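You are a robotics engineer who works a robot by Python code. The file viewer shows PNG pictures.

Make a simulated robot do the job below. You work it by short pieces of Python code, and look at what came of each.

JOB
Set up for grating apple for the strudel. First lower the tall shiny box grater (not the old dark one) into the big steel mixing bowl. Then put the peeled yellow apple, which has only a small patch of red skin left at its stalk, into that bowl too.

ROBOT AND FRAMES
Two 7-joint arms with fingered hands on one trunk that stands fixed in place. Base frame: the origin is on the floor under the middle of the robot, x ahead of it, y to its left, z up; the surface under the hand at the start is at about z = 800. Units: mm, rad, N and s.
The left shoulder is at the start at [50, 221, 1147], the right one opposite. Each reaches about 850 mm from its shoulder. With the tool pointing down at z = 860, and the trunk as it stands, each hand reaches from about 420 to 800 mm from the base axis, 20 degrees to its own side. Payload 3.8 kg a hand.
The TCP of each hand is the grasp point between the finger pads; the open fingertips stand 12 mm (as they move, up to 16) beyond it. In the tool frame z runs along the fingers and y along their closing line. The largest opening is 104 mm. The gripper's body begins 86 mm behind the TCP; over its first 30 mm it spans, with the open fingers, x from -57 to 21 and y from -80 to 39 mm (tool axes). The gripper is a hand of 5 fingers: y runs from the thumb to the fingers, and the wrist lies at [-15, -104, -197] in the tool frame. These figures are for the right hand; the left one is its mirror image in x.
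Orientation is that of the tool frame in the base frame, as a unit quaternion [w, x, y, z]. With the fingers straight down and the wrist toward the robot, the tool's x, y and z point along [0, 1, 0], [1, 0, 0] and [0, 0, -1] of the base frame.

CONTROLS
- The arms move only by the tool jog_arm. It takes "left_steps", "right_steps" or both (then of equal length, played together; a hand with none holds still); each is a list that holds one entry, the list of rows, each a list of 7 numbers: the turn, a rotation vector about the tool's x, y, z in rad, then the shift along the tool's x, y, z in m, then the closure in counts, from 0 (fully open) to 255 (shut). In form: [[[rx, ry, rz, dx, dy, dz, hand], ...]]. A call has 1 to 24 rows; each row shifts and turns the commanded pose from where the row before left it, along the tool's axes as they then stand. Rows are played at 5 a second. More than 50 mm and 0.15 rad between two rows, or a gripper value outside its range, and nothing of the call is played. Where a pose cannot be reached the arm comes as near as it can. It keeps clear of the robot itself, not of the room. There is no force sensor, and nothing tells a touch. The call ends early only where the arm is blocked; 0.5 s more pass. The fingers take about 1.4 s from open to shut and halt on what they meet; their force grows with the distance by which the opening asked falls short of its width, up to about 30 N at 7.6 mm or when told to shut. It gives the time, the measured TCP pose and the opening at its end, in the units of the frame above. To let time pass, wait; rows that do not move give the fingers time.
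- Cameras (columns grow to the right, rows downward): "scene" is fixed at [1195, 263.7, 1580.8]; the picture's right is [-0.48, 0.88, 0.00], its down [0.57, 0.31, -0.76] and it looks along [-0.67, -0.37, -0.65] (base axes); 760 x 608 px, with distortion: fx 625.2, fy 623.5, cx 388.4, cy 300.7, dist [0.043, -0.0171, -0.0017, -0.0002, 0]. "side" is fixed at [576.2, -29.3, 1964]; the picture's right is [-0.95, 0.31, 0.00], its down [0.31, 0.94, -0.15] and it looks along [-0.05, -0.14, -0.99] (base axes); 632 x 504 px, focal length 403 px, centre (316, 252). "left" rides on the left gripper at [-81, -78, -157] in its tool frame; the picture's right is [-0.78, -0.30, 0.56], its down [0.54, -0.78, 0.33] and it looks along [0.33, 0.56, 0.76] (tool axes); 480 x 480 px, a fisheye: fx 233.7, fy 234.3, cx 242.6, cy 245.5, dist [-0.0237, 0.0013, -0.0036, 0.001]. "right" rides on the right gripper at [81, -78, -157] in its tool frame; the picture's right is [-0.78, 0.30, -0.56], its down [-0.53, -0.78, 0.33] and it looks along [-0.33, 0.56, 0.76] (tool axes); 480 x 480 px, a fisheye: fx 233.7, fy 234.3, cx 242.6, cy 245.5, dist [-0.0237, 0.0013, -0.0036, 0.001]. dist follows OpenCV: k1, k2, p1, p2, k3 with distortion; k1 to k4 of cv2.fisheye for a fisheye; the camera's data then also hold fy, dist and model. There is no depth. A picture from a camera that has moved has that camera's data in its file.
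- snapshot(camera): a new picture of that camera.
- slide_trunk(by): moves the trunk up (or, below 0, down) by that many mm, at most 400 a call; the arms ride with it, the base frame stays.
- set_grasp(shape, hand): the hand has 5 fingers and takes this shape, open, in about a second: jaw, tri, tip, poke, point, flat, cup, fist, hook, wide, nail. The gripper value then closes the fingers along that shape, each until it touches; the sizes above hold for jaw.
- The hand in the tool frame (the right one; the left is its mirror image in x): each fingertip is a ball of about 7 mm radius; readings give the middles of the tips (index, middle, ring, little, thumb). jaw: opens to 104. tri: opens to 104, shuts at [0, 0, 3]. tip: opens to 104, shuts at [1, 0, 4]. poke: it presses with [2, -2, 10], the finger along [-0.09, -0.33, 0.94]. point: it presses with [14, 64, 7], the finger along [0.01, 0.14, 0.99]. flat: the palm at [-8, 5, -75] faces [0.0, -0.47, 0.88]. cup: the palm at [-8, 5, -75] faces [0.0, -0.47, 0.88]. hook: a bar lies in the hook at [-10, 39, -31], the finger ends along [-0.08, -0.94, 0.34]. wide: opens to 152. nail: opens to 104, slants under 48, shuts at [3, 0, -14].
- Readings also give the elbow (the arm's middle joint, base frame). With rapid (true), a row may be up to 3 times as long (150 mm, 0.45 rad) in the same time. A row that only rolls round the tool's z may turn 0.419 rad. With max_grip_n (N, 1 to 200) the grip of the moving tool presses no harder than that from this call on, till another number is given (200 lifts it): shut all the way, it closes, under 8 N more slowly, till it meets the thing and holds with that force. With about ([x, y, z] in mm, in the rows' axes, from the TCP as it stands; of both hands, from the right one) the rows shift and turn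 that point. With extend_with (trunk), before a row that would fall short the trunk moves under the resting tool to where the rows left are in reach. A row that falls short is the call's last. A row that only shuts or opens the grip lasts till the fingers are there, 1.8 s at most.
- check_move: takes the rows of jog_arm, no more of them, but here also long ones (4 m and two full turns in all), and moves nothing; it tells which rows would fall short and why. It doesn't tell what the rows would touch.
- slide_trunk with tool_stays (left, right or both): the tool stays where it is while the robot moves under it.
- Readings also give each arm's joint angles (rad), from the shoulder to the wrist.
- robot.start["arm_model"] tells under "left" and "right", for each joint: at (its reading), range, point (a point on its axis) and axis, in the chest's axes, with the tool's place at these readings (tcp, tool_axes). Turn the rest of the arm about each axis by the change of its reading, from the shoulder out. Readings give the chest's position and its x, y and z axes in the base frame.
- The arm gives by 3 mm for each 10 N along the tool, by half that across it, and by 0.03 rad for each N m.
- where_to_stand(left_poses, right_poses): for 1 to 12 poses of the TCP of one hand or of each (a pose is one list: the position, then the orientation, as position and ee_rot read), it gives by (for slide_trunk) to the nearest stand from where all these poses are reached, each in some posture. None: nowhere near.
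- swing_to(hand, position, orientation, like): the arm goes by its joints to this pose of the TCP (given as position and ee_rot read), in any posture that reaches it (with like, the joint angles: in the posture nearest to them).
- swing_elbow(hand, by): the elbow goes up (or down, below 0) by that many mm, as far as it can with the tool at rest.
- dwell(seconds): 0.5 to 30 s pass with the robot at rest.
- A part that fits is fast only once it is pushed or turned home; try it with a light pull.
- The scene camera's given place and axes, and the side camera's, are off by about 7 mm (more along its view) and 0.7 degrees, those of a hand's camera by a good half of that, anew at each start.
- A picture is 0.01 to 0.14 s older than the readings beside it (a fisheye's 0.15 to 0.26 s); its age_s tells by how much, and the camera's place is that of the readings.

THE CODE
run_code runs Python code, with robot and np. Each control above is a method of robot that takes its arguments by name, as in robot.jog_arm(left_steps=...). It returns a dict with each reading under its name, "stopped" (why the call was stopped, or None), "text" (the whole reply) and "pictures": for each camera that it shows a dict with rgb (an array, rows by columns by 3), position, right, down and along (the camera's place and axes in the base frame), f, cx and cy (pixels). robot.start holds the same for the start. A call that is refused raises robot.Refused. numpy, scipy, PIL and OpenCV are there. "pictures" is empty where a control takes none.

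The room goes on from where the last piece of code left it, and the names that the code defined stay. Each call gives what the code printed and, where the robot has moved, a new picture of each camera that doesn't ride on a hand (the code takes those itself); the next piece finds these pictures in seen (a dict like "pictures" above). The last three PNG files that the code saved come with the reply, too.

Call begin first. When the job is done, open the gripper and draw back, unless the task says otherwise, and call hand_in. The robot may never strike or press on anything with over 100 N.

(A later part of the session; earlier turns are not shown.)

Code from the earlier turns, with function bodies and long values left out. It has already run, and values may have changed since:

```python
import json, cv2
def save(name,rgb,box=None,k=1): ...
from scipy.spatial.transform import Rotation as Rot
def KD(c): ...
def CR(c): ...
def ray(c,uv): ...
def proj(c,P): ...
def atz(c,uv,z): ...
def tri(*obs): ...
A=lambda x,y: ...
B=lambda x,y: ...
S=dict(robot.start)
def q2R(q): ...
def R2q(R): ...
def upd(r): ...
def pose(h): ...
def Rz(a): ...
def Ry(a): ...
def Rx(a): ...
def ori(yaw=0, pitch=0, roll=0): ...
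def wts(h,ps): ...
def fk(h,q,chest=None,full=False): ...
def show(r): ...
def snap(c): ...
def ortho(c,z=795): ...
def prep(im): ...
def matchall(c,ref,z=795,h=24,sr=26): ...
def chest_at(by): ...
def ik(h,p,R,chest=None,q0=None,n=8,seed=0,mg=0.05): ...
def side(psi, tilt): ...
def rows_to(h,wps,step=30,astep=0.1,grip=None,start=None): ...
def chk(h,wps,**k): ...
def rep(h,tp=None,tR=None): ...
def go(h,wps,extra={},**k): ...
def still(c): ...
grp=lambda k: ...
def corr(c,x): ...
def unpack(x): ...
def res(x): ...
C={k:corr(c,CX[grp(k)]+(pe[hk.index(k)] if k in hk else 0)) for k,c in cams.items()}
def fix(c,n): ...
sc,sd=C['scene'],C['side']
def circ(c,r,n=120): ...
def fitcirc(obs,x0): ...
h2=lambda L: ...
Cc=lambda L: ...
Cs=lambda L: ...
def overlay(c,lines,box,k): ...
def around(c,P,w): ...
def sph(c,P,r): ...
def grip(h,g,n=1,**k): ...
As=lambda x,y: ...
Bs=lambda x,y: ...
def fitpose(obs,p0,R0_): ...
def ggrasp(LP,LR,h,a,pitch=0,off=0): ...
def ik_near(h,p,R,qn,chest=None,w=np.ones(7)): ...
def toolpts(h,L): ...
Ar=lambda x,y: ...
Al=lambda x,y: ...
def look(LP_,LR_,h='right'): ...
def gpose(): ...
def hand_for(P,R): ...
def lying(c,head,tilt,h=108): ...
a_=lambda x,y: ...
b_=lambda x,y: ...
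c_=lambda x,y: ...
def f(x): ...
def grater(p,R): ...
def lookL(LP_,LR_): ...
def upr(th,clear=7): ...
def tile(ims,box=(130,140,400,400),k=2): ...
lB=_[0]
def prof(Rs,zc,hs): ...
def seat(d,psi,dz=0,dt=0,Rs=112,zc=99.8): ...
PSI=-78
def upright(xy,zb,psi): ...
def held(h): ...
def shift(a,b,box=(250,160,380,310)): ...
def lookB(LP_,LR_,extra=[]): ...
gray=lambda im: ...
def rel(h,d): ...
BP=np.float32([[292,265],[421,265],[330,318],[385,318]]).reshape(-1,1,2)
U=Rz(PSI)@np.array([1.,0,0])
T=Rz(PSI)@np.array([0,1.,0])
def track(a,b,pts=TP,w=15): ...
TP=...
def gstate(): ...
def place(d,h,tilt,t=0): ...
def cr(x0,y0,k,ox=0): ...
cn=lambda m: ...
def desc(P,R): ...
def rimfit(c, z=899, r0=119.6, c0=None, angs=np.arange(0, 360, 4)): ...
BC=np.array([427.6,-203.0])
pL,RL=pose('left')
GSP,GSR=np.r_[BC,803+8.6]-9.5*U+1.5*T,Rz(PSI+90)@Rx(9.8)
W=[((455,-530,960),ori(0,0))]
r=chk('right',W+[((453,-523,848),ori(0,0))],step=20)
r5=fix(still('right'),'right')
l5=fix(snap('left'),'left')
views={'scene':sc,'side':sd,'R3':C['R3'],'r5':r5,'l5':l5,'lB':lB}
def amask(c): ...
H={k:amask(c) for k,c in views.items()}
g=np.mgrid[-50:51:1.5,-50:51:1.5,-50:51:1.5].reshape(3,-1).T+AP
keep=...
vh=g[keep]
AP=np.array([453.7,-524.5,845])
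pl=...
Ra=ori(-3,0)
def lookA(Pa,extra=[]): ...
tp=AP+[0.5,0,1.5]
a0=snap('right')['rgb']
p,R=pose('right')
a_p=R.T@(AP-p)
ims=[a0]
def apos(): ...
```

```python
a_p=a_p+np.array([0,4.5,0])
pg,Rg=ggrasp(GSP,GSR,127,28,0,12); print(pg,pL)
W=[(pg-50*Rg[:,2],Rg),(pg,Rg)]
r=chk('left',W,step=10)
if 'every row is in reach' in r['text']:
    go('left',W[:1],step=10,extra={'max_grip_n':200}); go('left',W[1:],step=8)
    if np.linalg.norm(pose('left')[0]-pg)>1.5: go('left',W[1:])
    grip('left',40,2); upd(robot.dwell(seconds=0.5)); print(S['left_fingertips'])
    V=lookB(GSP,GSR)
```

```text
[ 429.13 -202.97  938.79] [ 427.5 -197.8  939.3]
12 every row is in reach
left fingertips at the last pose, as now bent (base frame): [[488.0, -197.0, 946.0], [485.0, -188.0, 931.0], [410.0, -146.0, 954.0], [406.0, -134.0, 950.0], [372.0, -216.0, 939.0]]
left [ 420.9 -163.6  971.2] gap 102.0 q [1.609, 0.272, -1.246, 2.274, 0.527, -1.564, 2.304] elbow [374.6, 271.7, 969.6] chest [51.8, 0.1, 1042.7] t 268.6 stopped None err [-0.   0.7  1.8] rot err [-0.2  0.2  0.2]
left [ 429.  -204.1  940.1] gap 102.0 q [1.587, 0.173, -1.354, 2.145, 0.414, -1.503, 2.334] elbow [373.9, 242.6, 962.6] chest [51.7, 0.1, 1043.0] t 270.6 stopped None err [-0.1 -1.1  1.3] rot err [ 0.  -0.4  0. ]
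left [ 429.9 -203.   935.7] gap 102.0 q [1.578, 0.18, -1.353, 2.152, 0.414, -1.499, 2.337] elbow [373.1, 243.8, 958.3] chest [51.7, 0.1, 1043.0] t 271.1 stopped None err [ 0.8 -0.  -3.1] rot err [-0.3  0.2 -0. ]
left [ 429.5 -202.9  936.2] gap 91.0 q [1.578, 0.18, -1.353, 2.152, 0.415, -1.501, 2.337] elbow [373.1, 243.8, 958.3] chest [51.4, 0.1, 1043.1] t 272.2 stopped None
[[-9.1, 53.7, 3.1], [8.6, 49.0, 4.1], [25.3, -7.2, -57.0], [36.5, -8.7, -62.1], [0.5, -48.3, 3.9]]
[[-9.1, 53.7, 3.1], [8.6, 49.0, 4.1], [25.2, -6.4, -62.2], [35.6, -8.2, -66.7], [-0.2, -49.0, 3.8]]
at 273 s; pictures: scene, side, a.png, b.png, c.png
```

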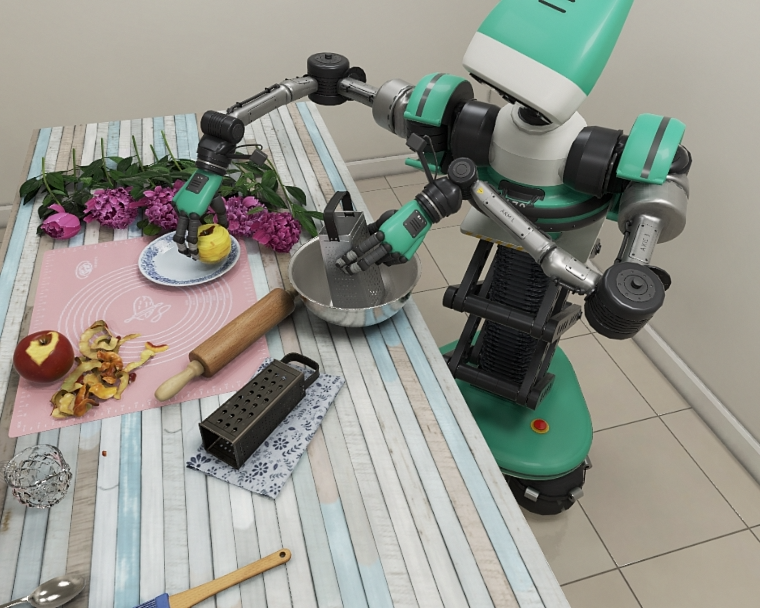

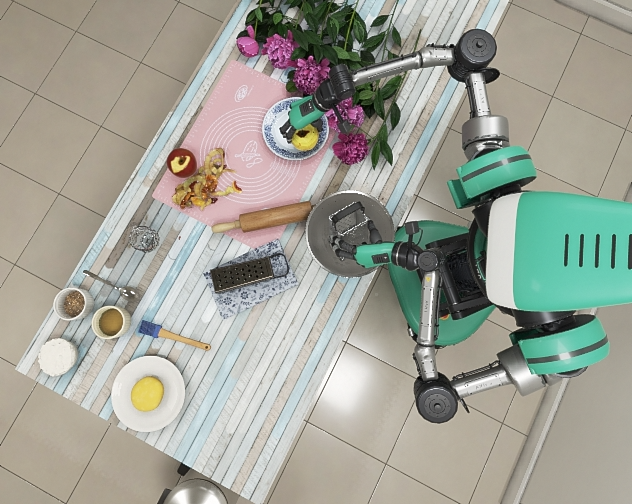

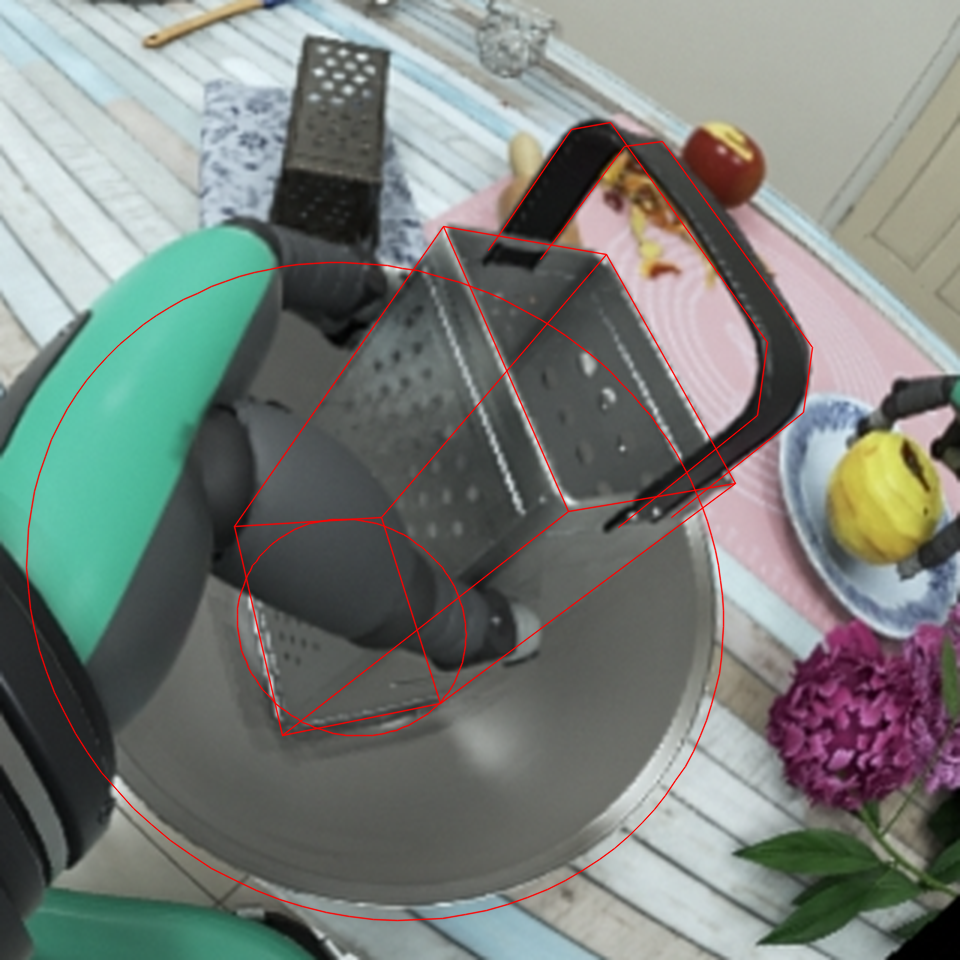

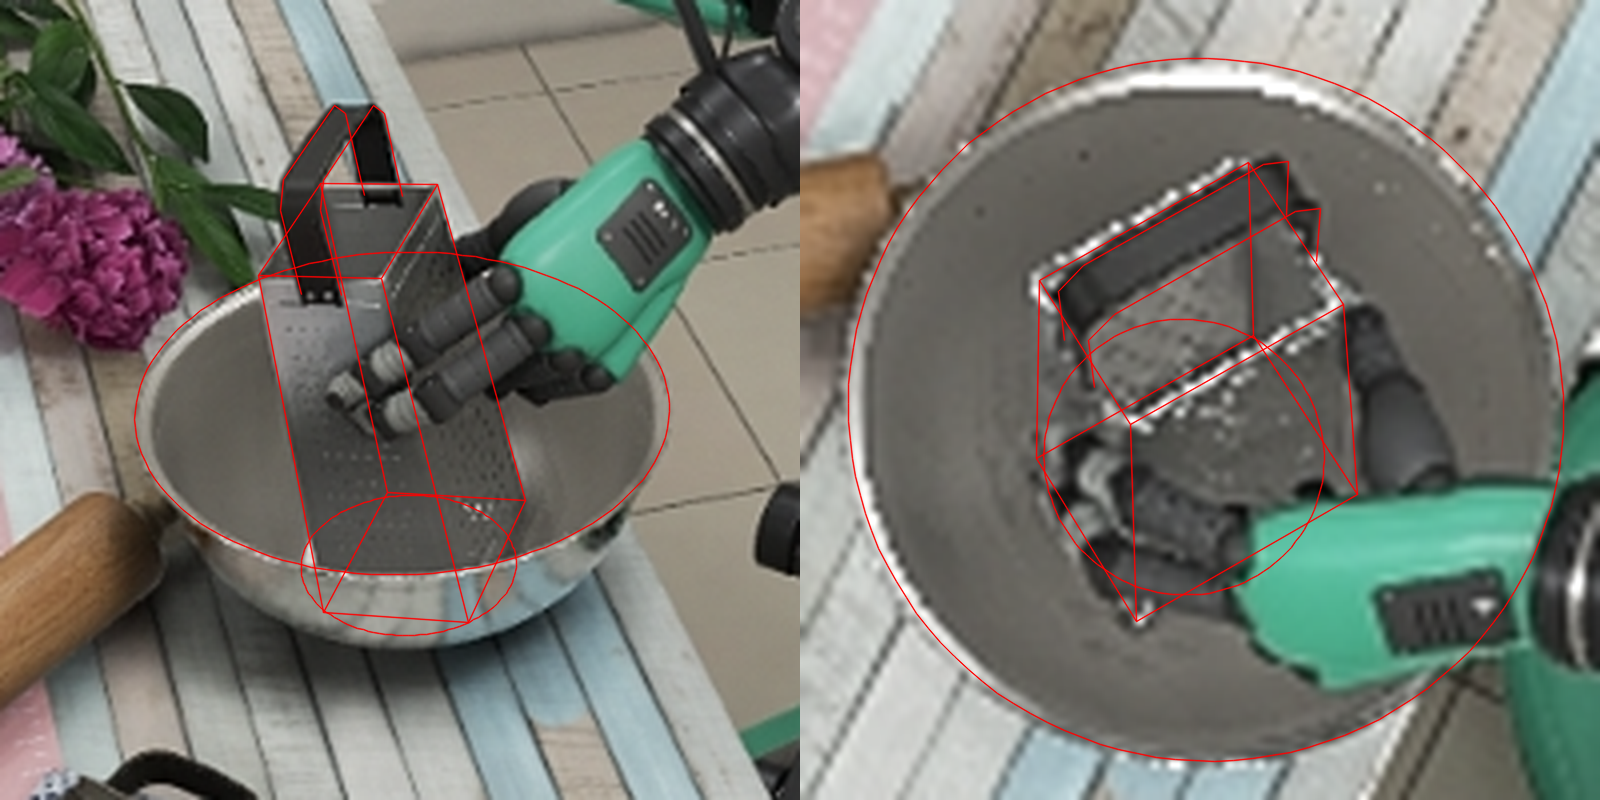

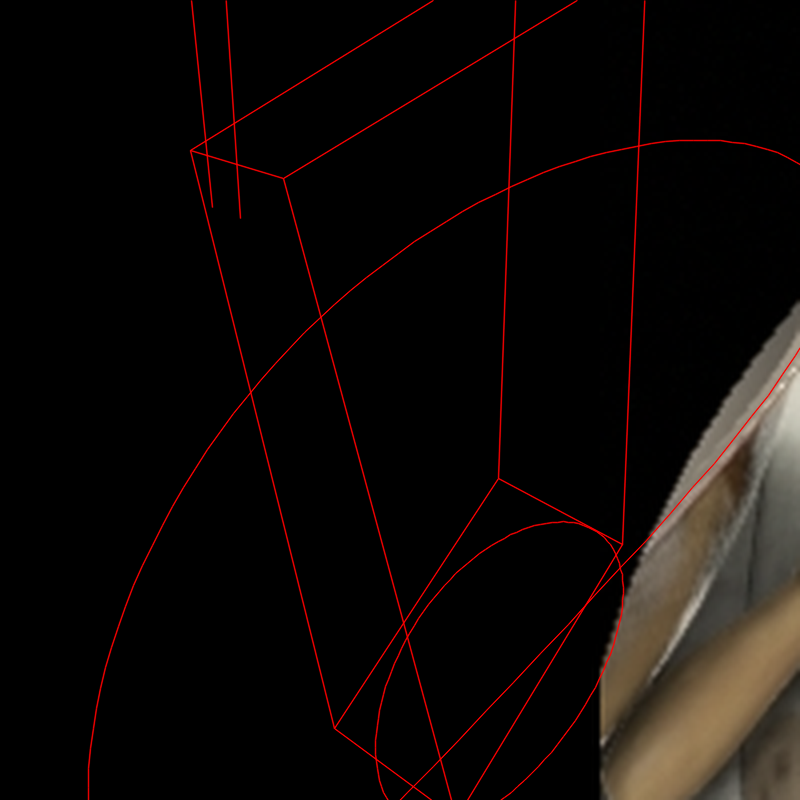

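```python
grip('left',255,1); upd(robot.dwell(seconds=1)); print(held('left'))
GH='left'; p,R=pose('left'); g_p=R.T@(GSP+0.5*T-p); g_R=R.T@GSR
BC=np.array([429.6,-202.3]); print(gstate())
bowlref=snap('scene')['rgb']
go('left',[place(10,17,7),place(16,25,3),place(23,31,-1)],step=3,astep=0.03)
ref=still('left')['rgb']; b=snap('scene')['rgb']; print(gstate(),held('left'),track(bowlref,b,BP).mean(0)); bowlref=b
V=lookB(*gpose())
```

```text
left [ 427.4 -202.1  937.1] gap 89.3 q [1.578, 0.18, -1.351, 2.152, 0.417, -1.501, 2.337] elbow [373.1, 243.8, 958.3] chest [51.6, 0.2, 1043.0] t 273.9 stopped None
[[-8.9, 50.6, 5.1], [8.6, 47.7, 4.6], [25.3, -4.0, -64.9], [37.0, -5.8, -69.1], [0.0, -47.2, 3.6]]
82.05000000000001
base d 9.2 t -0.1 h 8.6 tilt 9.8 side 0.0 nearh 2.5
left [ 423.2 -166.5  958.8] gap 88.8 q [1.51, 0.36, -1.326, 2.334, 0.3, -1.401, 2.438] elbow [359.9, 297.1, 942.5] chest [51.8, -0.9, 1042.6] t 278.4 stopped None err [ 3.4 -1.  -0.1] rot err [0.5 0.1 0. ]
base d 22.4 t 3.4 h 30.7 tilt -0.5 side -0.0 nearh 31.0 81.4 [ 4.05 -2.45]
at 279 s; pictures: scene, side, a.png, b.png, c.png
```

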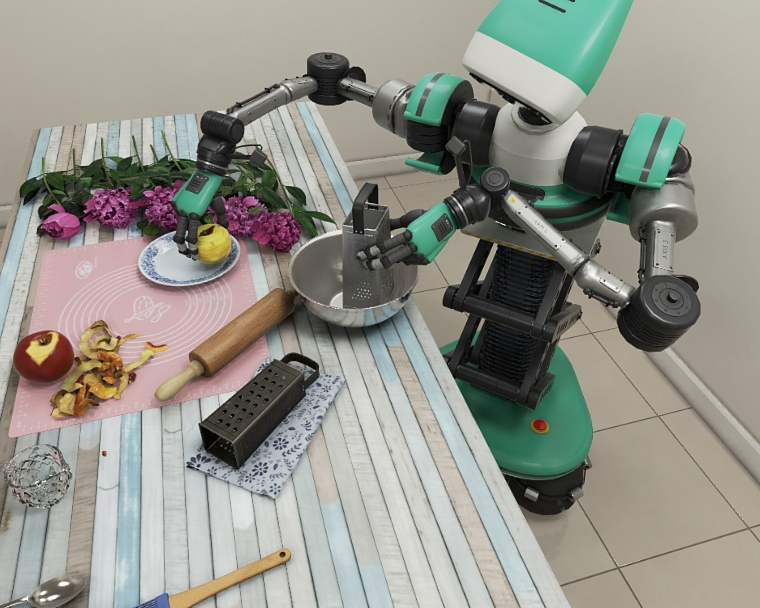

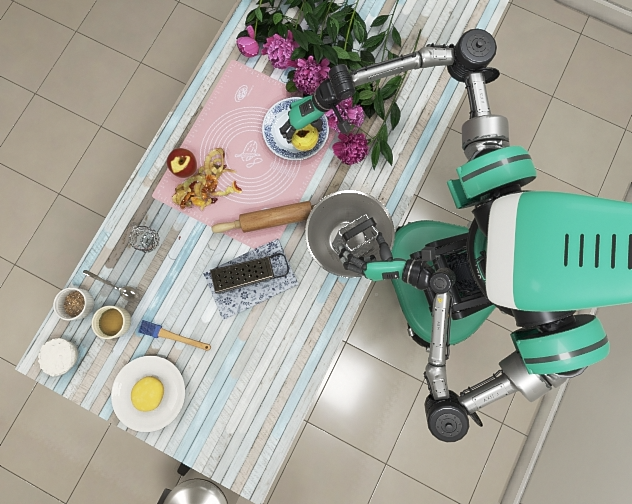

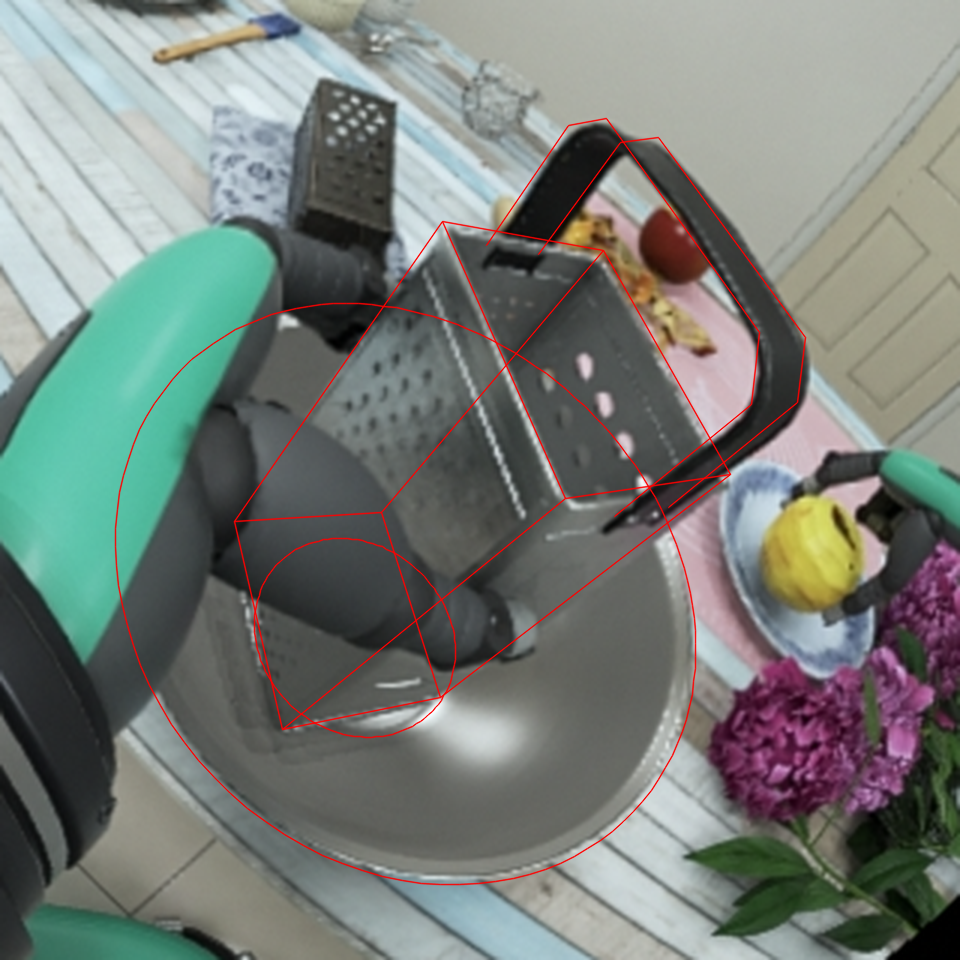

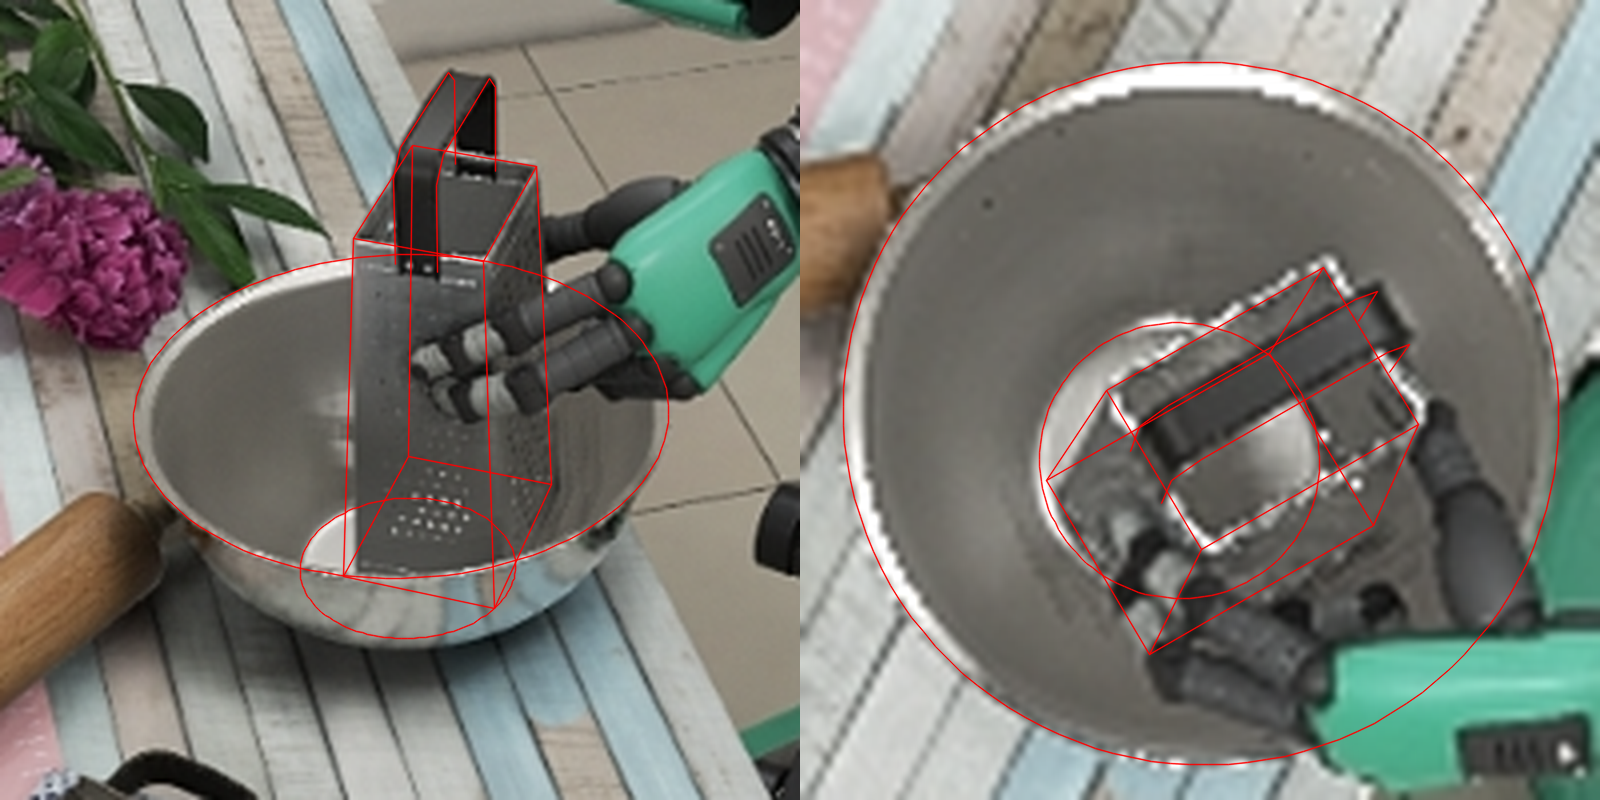

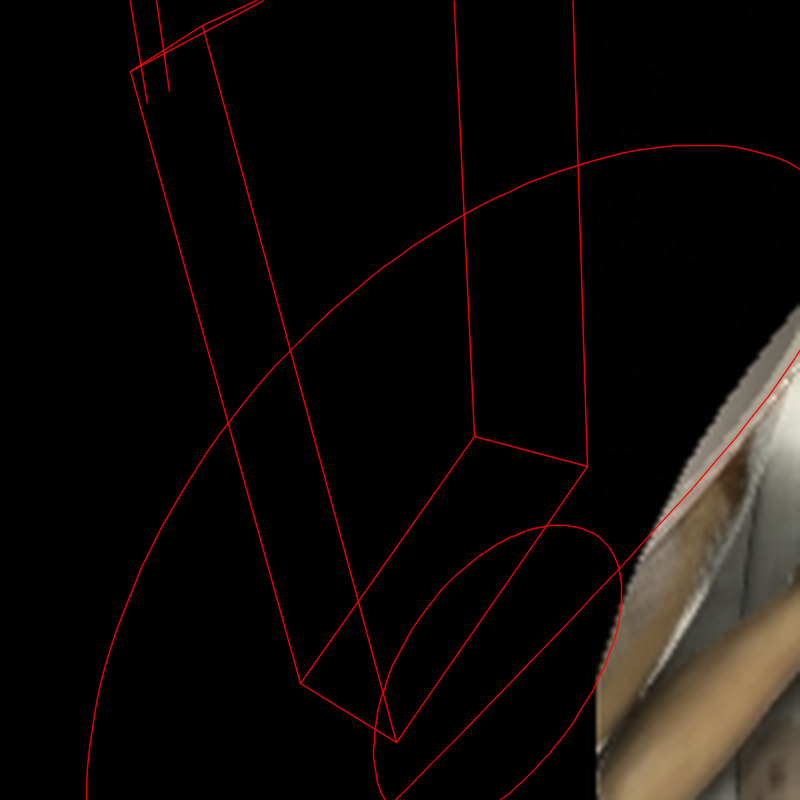

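```python
Q=Rot.from_rotvec(g_R[:,0]*np.radians(1.7)).as_matrix(); g_p=Q@g_p; g_R=Q@g_R
print(gstate())
BP=np.float32([[292,265],[305,300],[330,318],[385,318],[318,240]]).reshape(-1,1,2)
rel('left',-2*T+2.0*U)
ref=still('left')['rgb']; bowlref=snap('scene')['rgb']; print(gstate())
for i in range(8):
    rel('left',[0,0,-1.5]); im=still('left')['rgb']; t=track(ref,im,TP,11); tb=np.median(track(bowlref,snap('scene')['rgb'],BP),0)
    print(gstate(),t.tolist(),tb)
    if np.hypot(*tb)>0.15 or np.median(np.hypot(*t.T))>1.3: break
V=lookB(*gpose())
```

```text
base d 26.4 t 3.5 h 30.3 tilt 1.2 side -0.0 nearh 29.5
base d 24.8 t -1.0 h 30.8 tilt 1.2 side -0.0 nearh 30.0
base d 26.2 t -0.7 h 30.5 tilt 1.2 side -0.0 nearh 29.7 [[-0.1, -0.1], [0.2, -0.1], [-0.4, 0.2], [-0.1, 0.4], [0.0, 0.2], [-0.2, 0.2]] [0. 0.]
base d 25.0 t 0.8 h 27.6 tilt 1.2 side -0.0 nearh 26.8 [[0.0, -0.0], [-0.0, 0.0], [0.0, -0.0], [-0.0, -0.1], [0.0, -0.0], [-0.1, 0.0]] [0. 0.]
base d 25.2 t -0.9 h 26.0 tilt 1.2 side -0.0 nearh 25.2 [[-0.1, -0.0], [0.1, -0.0], [-0.2, 0.1], [-0.1, 0.1], [0.0, 0.1], [-0.4, 0.1]] [0. 0.]
base d 24.2 t -2.0 h 25.7 tilt 1.2 side -0.0 nearh 24.9 [[-0.1, -0.3], [-0.0, -0.4], [0.4, -0.6], [0.1, -0.3], [0.0, -0.0], [1.2, 0.1]] [0.1 0. ]
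base d 24.1 t 0.1 h 23.9 tilt 1.2 side -0.1 nearh 23.1 [[-0.3, -0.7], [-0.3, -0.8], [0.4, -0.9], [0.4, -0.8], [0.1, -0.1], [-1.1, -0.7]] [ 0.2 -0.2]
at 287 s; pictures: scene, side, a.png, b.png, c.png
```

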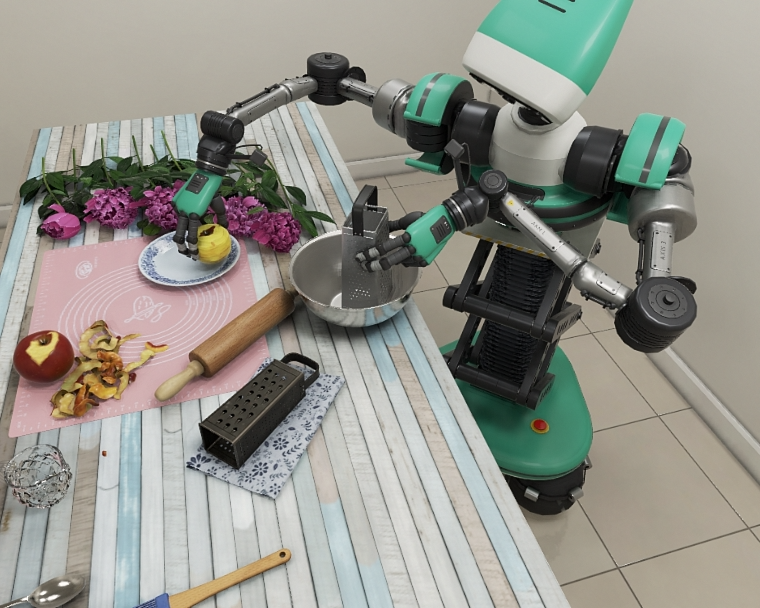

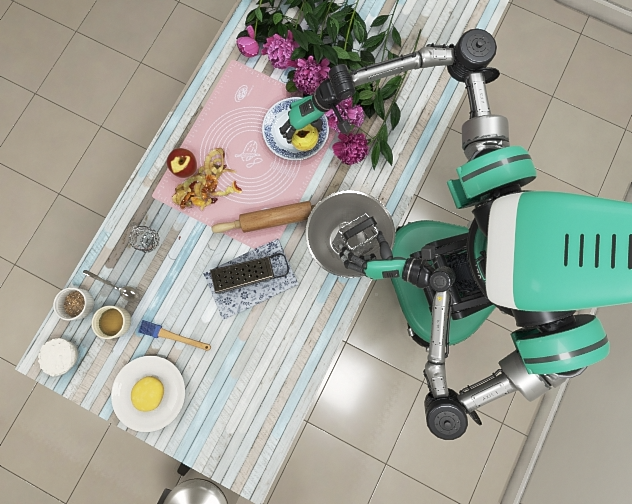

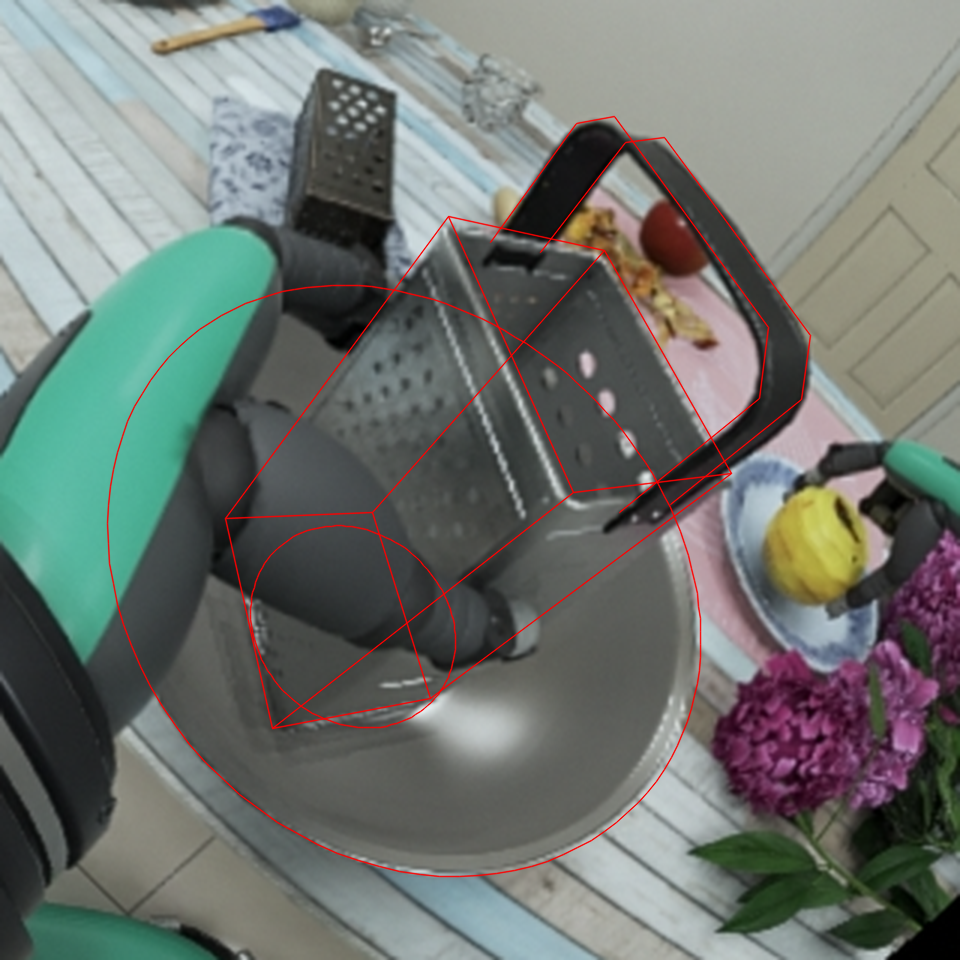

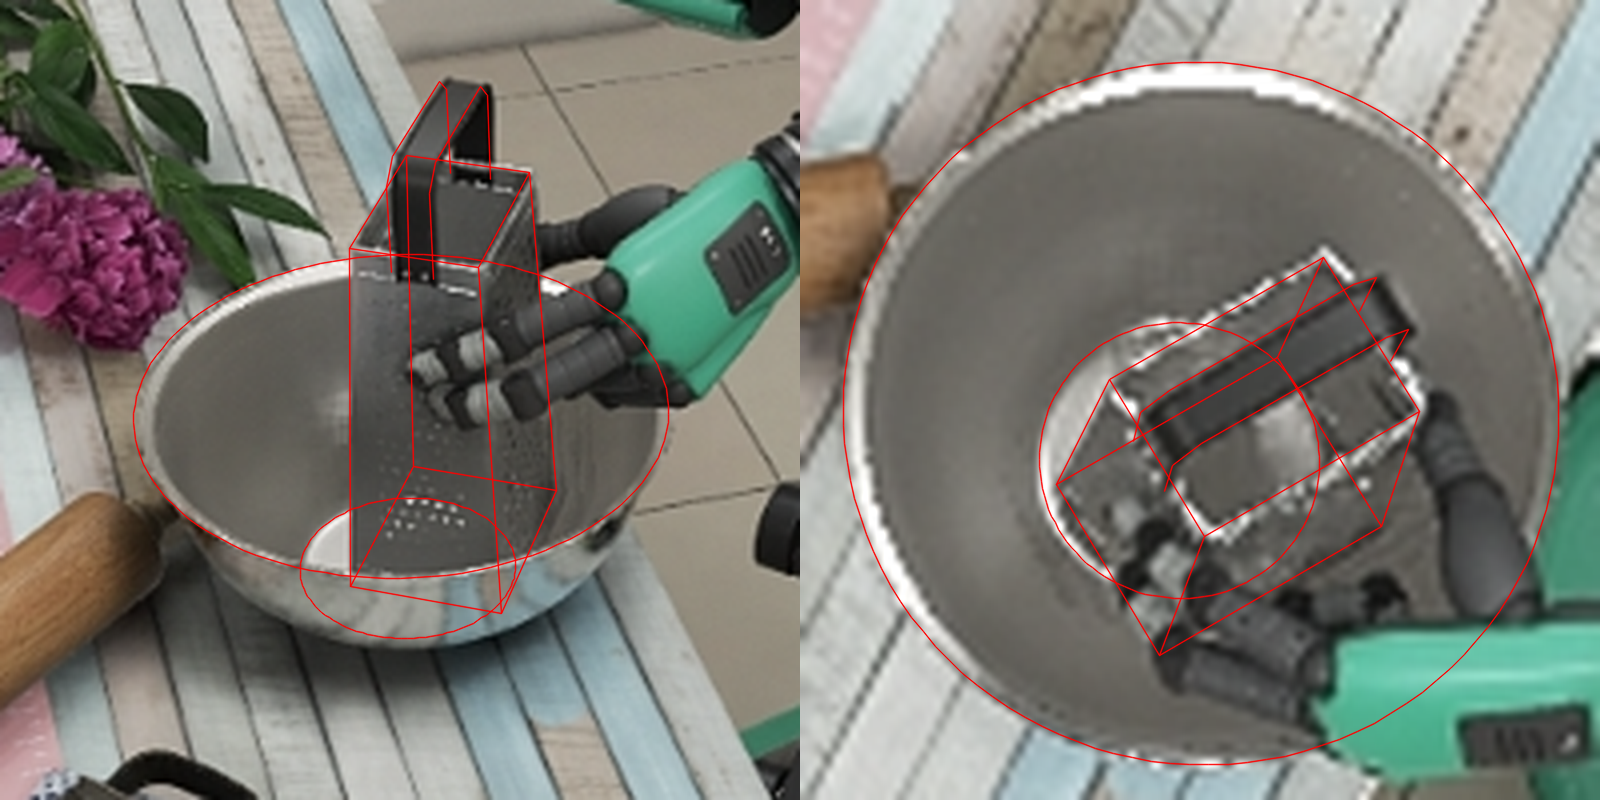

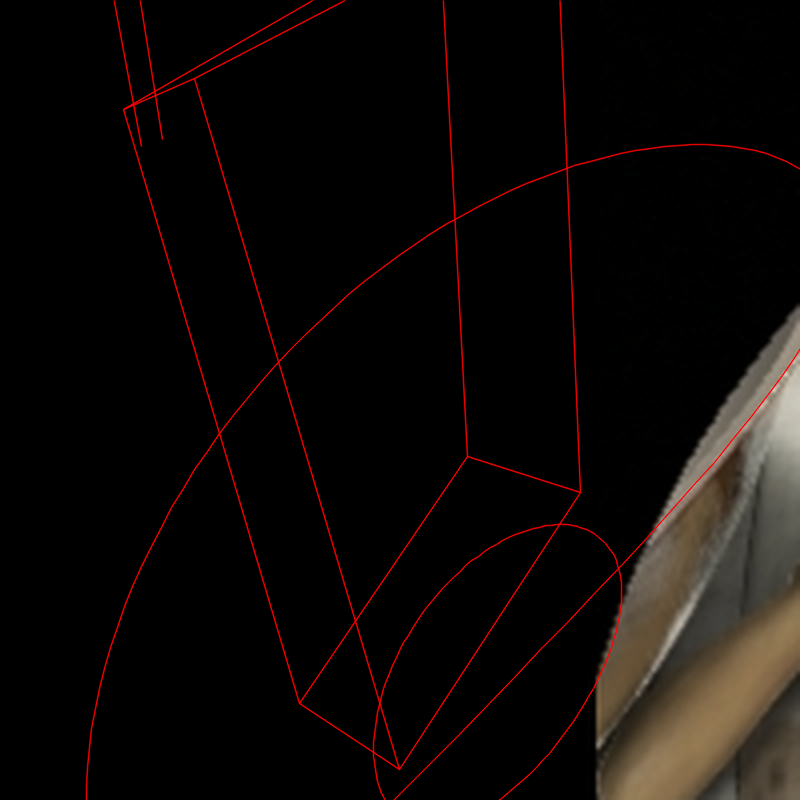

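```python
BC=BC+np.array([-0.6,0.1])
RA=ori(20,0)
def apple_at(u,h,t=0,R=None):
    R=RA if R is None else R; return np.r_[BC,803+h]+u*U+t*T-R@a_p,R
p,R=pose('right')
W=[(p+[0,0,55],R),(np.array([452,-430,965]),ori(8,0)),apple_at(62,160)]
r=chk('right',W+[apple_at(56,100),apple_at(52,55)],step=30)
if 'every row is in reach' in r['text']:
    ref_r=snap('right')['rgb']
    go('right',W[:2],step=12,astep=0.04); print(held('right'))
    if held('right')>68:
        go('right',W[2:],step=12,astep=0.04); print(held('right'),gstate())
def lookC():
    Pa=apos(); r=fix(still('right'),'right'); l=fix(snap('left'),'left'); s=fix(snap('scene'),'scene'); d=fix(snap('side'),'side')
    Pa=apos(); G=grater(*gpose())+[circ([*BC,900],119.6)]; c=np.r_[BC,920]
    save('a.png',overlay(r,G+[sph(r,Pa,40.5)],(0,100,360,460),2.7))
    save('b.png',np.hstack([overlay(s,G+[sph(s,Pa,40.5)],around(s,c,100),4),overlay(d,G+[sph(d,Pa,40.5)],around(d,c,66),800/132)]))
    save('c.png',overlay(l,G+[sph(l,Pa,40.5)],(120,120,480,480),2.7)); return l,r,s,d
V=lookC()
```

```text
17 every row is in reach
right fingertips at the last pose, as now bent (base frame): [[474.0, -234.0, 857.0], [480.0, -251.0, 857.0], [440.0, -282.0, 926.0], [443.0, -294.0, 932.0], [396.0, -272.0, 857.0]]
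right [ 450.5 -430.3  968.3] gap 75.9 q [1.862, 1.815, -1.169, 2.049, 1.681, -1.285, 0.126] elbow [45.6, -510.2, 1046.0] chest [51.7, -0.9, 1043.0] t 290.4 stopped None err [-1.5 -0.3  3.3] rot err [-0.1 -0.2  0. ]
71.5
right [ 438.2 -267.   964.2] gap 77.0 q [1.82, 1.599, -1.072, 2.325, 1.639, -1.314, 0.424] elbow [108.1, -513.1, 1047.1] chest [51.7, -0.7, 1043.0] t 293.6 stopped None err [-1.  -0.3  0.1] rot err [ 0.   0.3 -0.2]
72.0 base d 24.0 t 0.5 h 23.7 tilt 1.2 side -0.1 nearh 22.9
at 294 s; pictures: scene, side, a.png, b.png, c.png
```

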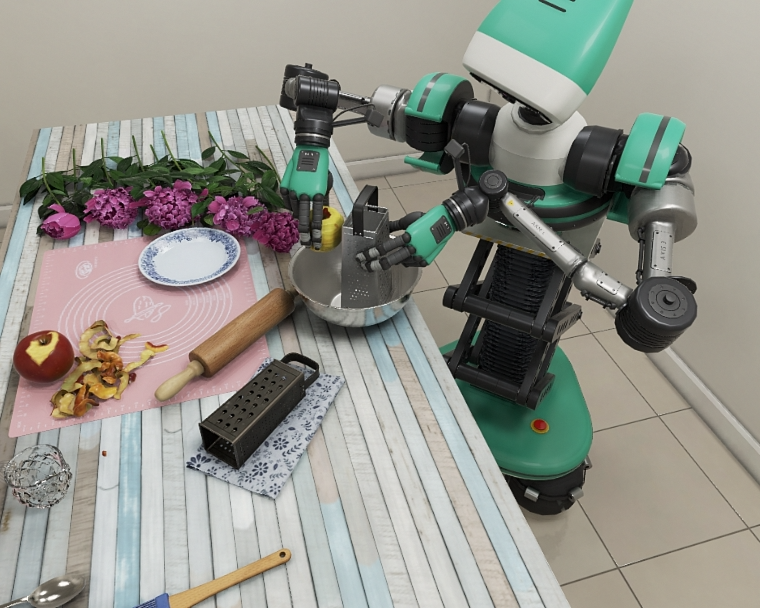

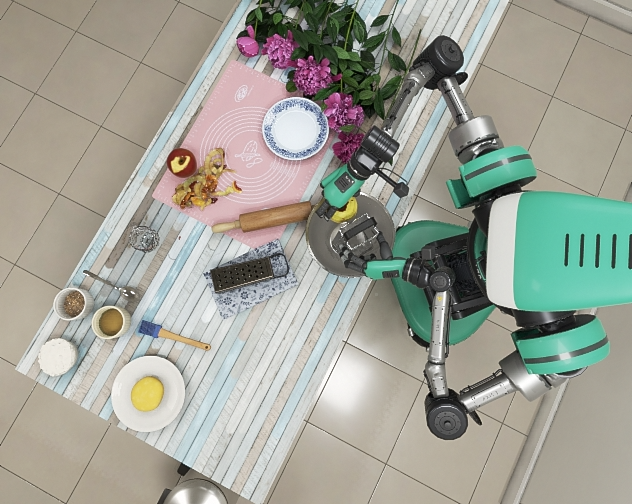

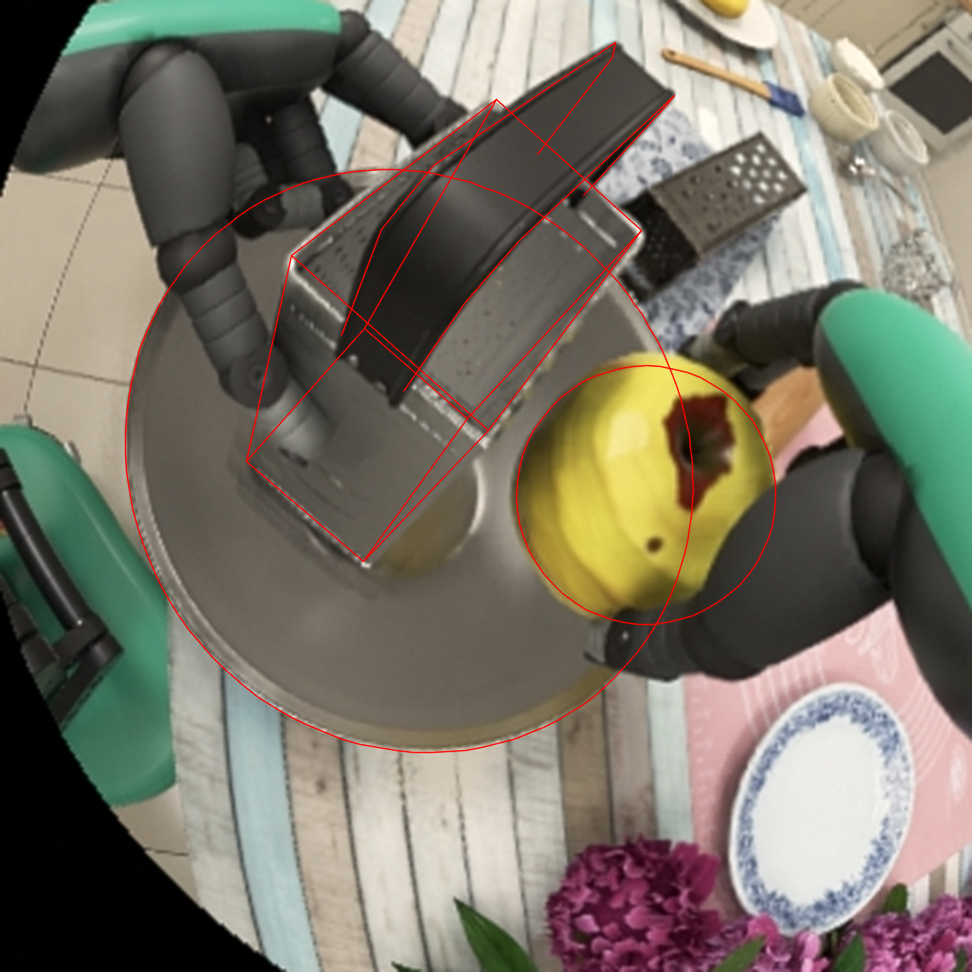

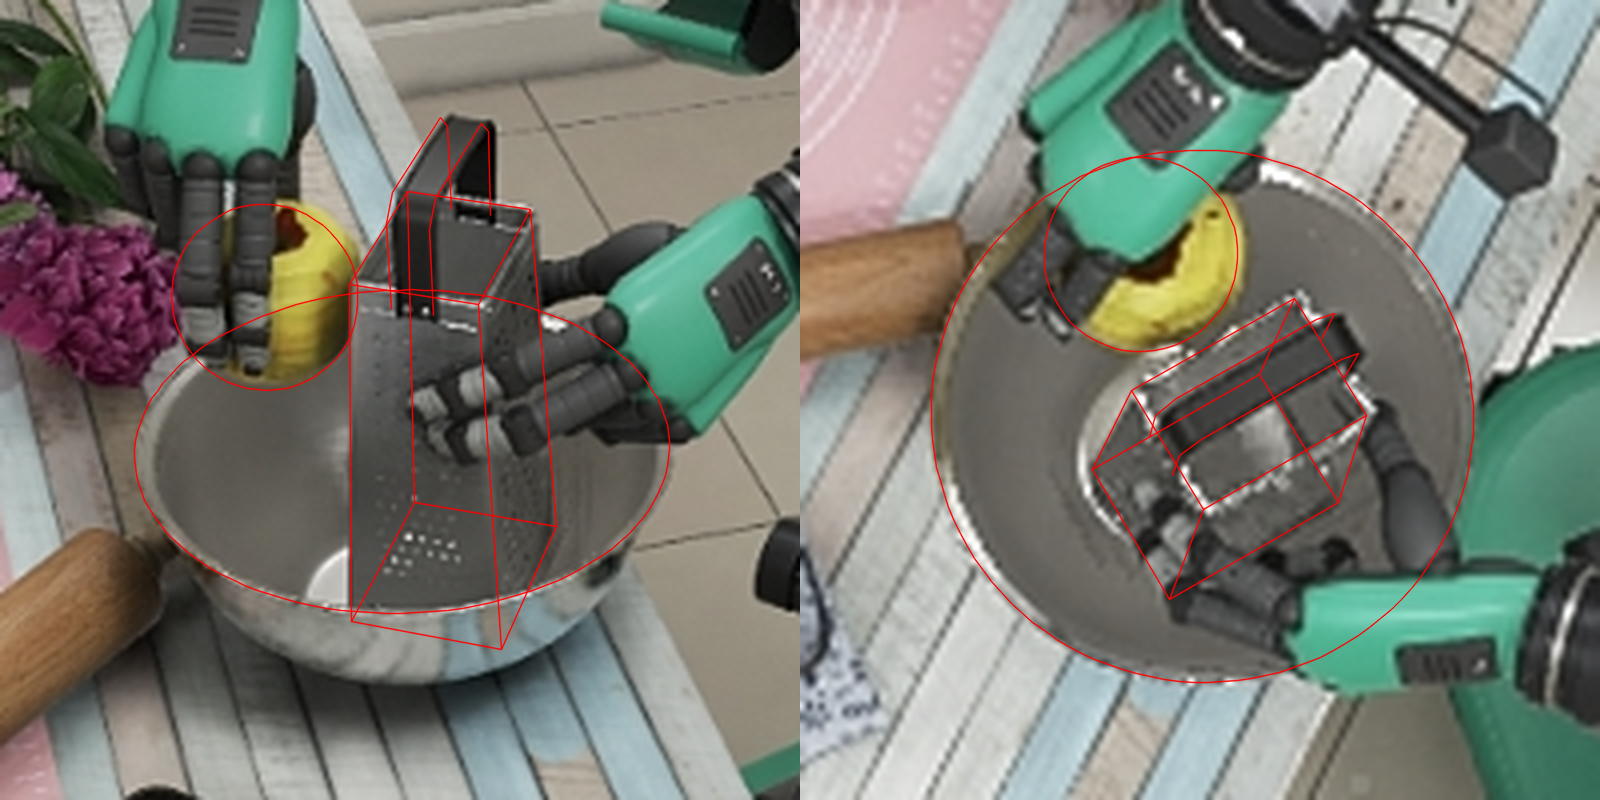

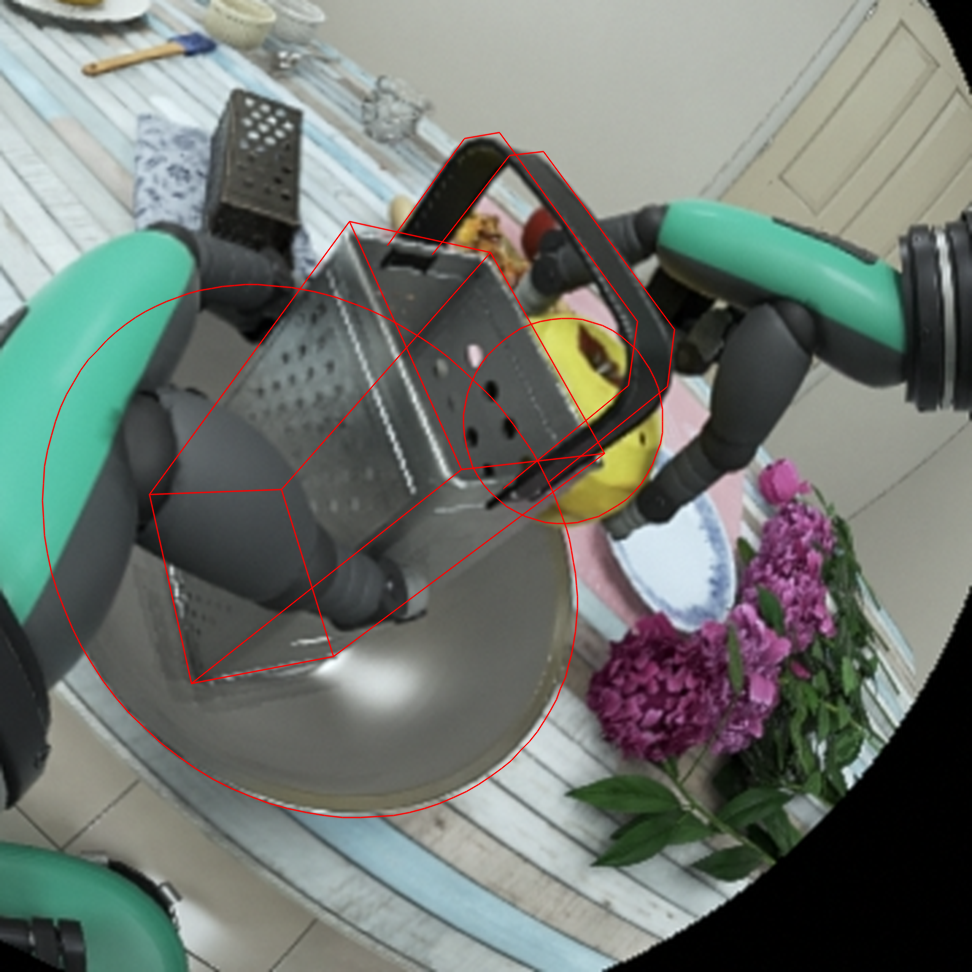

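```python
bowlref=V[2]['rgb']
BP=np.float32([[305,300],[318,311],[335,320],[385,318],[398,309]]).reshape(-1,1,2)
go('right',[apple_at(58,110),apple_at(56,90)],step=9)
print(held('right'),gstate(),np.median(track(bowlref,still('scene')['rgb'],BP),0))
go('right',[apple_at(54,70)],step=6)
def astate():
    d=apos()-np.r_[BC,803]; return f"apple u {d@U:.1f} t {d@T:.1f} h {d[2]:.1f} held {held('right'):.1f}"
V=lookC(); print(astate(),gstate(),np.median(track(bowlref,V[2]['rgb'],BP),0))
```

```text
right [ 438.8 -261.7  892.7] gap 77.0 q [1.676, 1.681, -1.183, 2.426, 1.468, -1.096, 0.452] elbow [89.1, -514.3, 1044.1] chest [51.7, -0.8, 1043.0] t 296.3 stopped None err [ 0.9 -0.9 -1.4] rot err [-0.2 -0.4  0.4]
71.7 base d 24.0 t 0.5 h 23.7 tilt 1.2 side -0.0 nearh 22.9 [0. 0.]
right [ 436.7 -258.9  873.8] gap 77.3 q [1.637, 1.674, -1.211, 2.435, 1.412, -1.063, 0.485] elbow [89.6, -515.5, 1045.1] chest [51.6, -0.9, 1043.0] t 298.0 stopped None err [-0.8 -0.1 -0.3] rot err [ 0.2  0.3 -0. ]
apple u 53.9 t -1.0 h 69.7 held 71.3 base d 24.4 t 0.1 h 23.8 tilt 1.3 side 0.0 nearh 23.0 [ 0.6 -0.9]
at 299 s; pictures: scene, side, a.png, b.png, c.png
```

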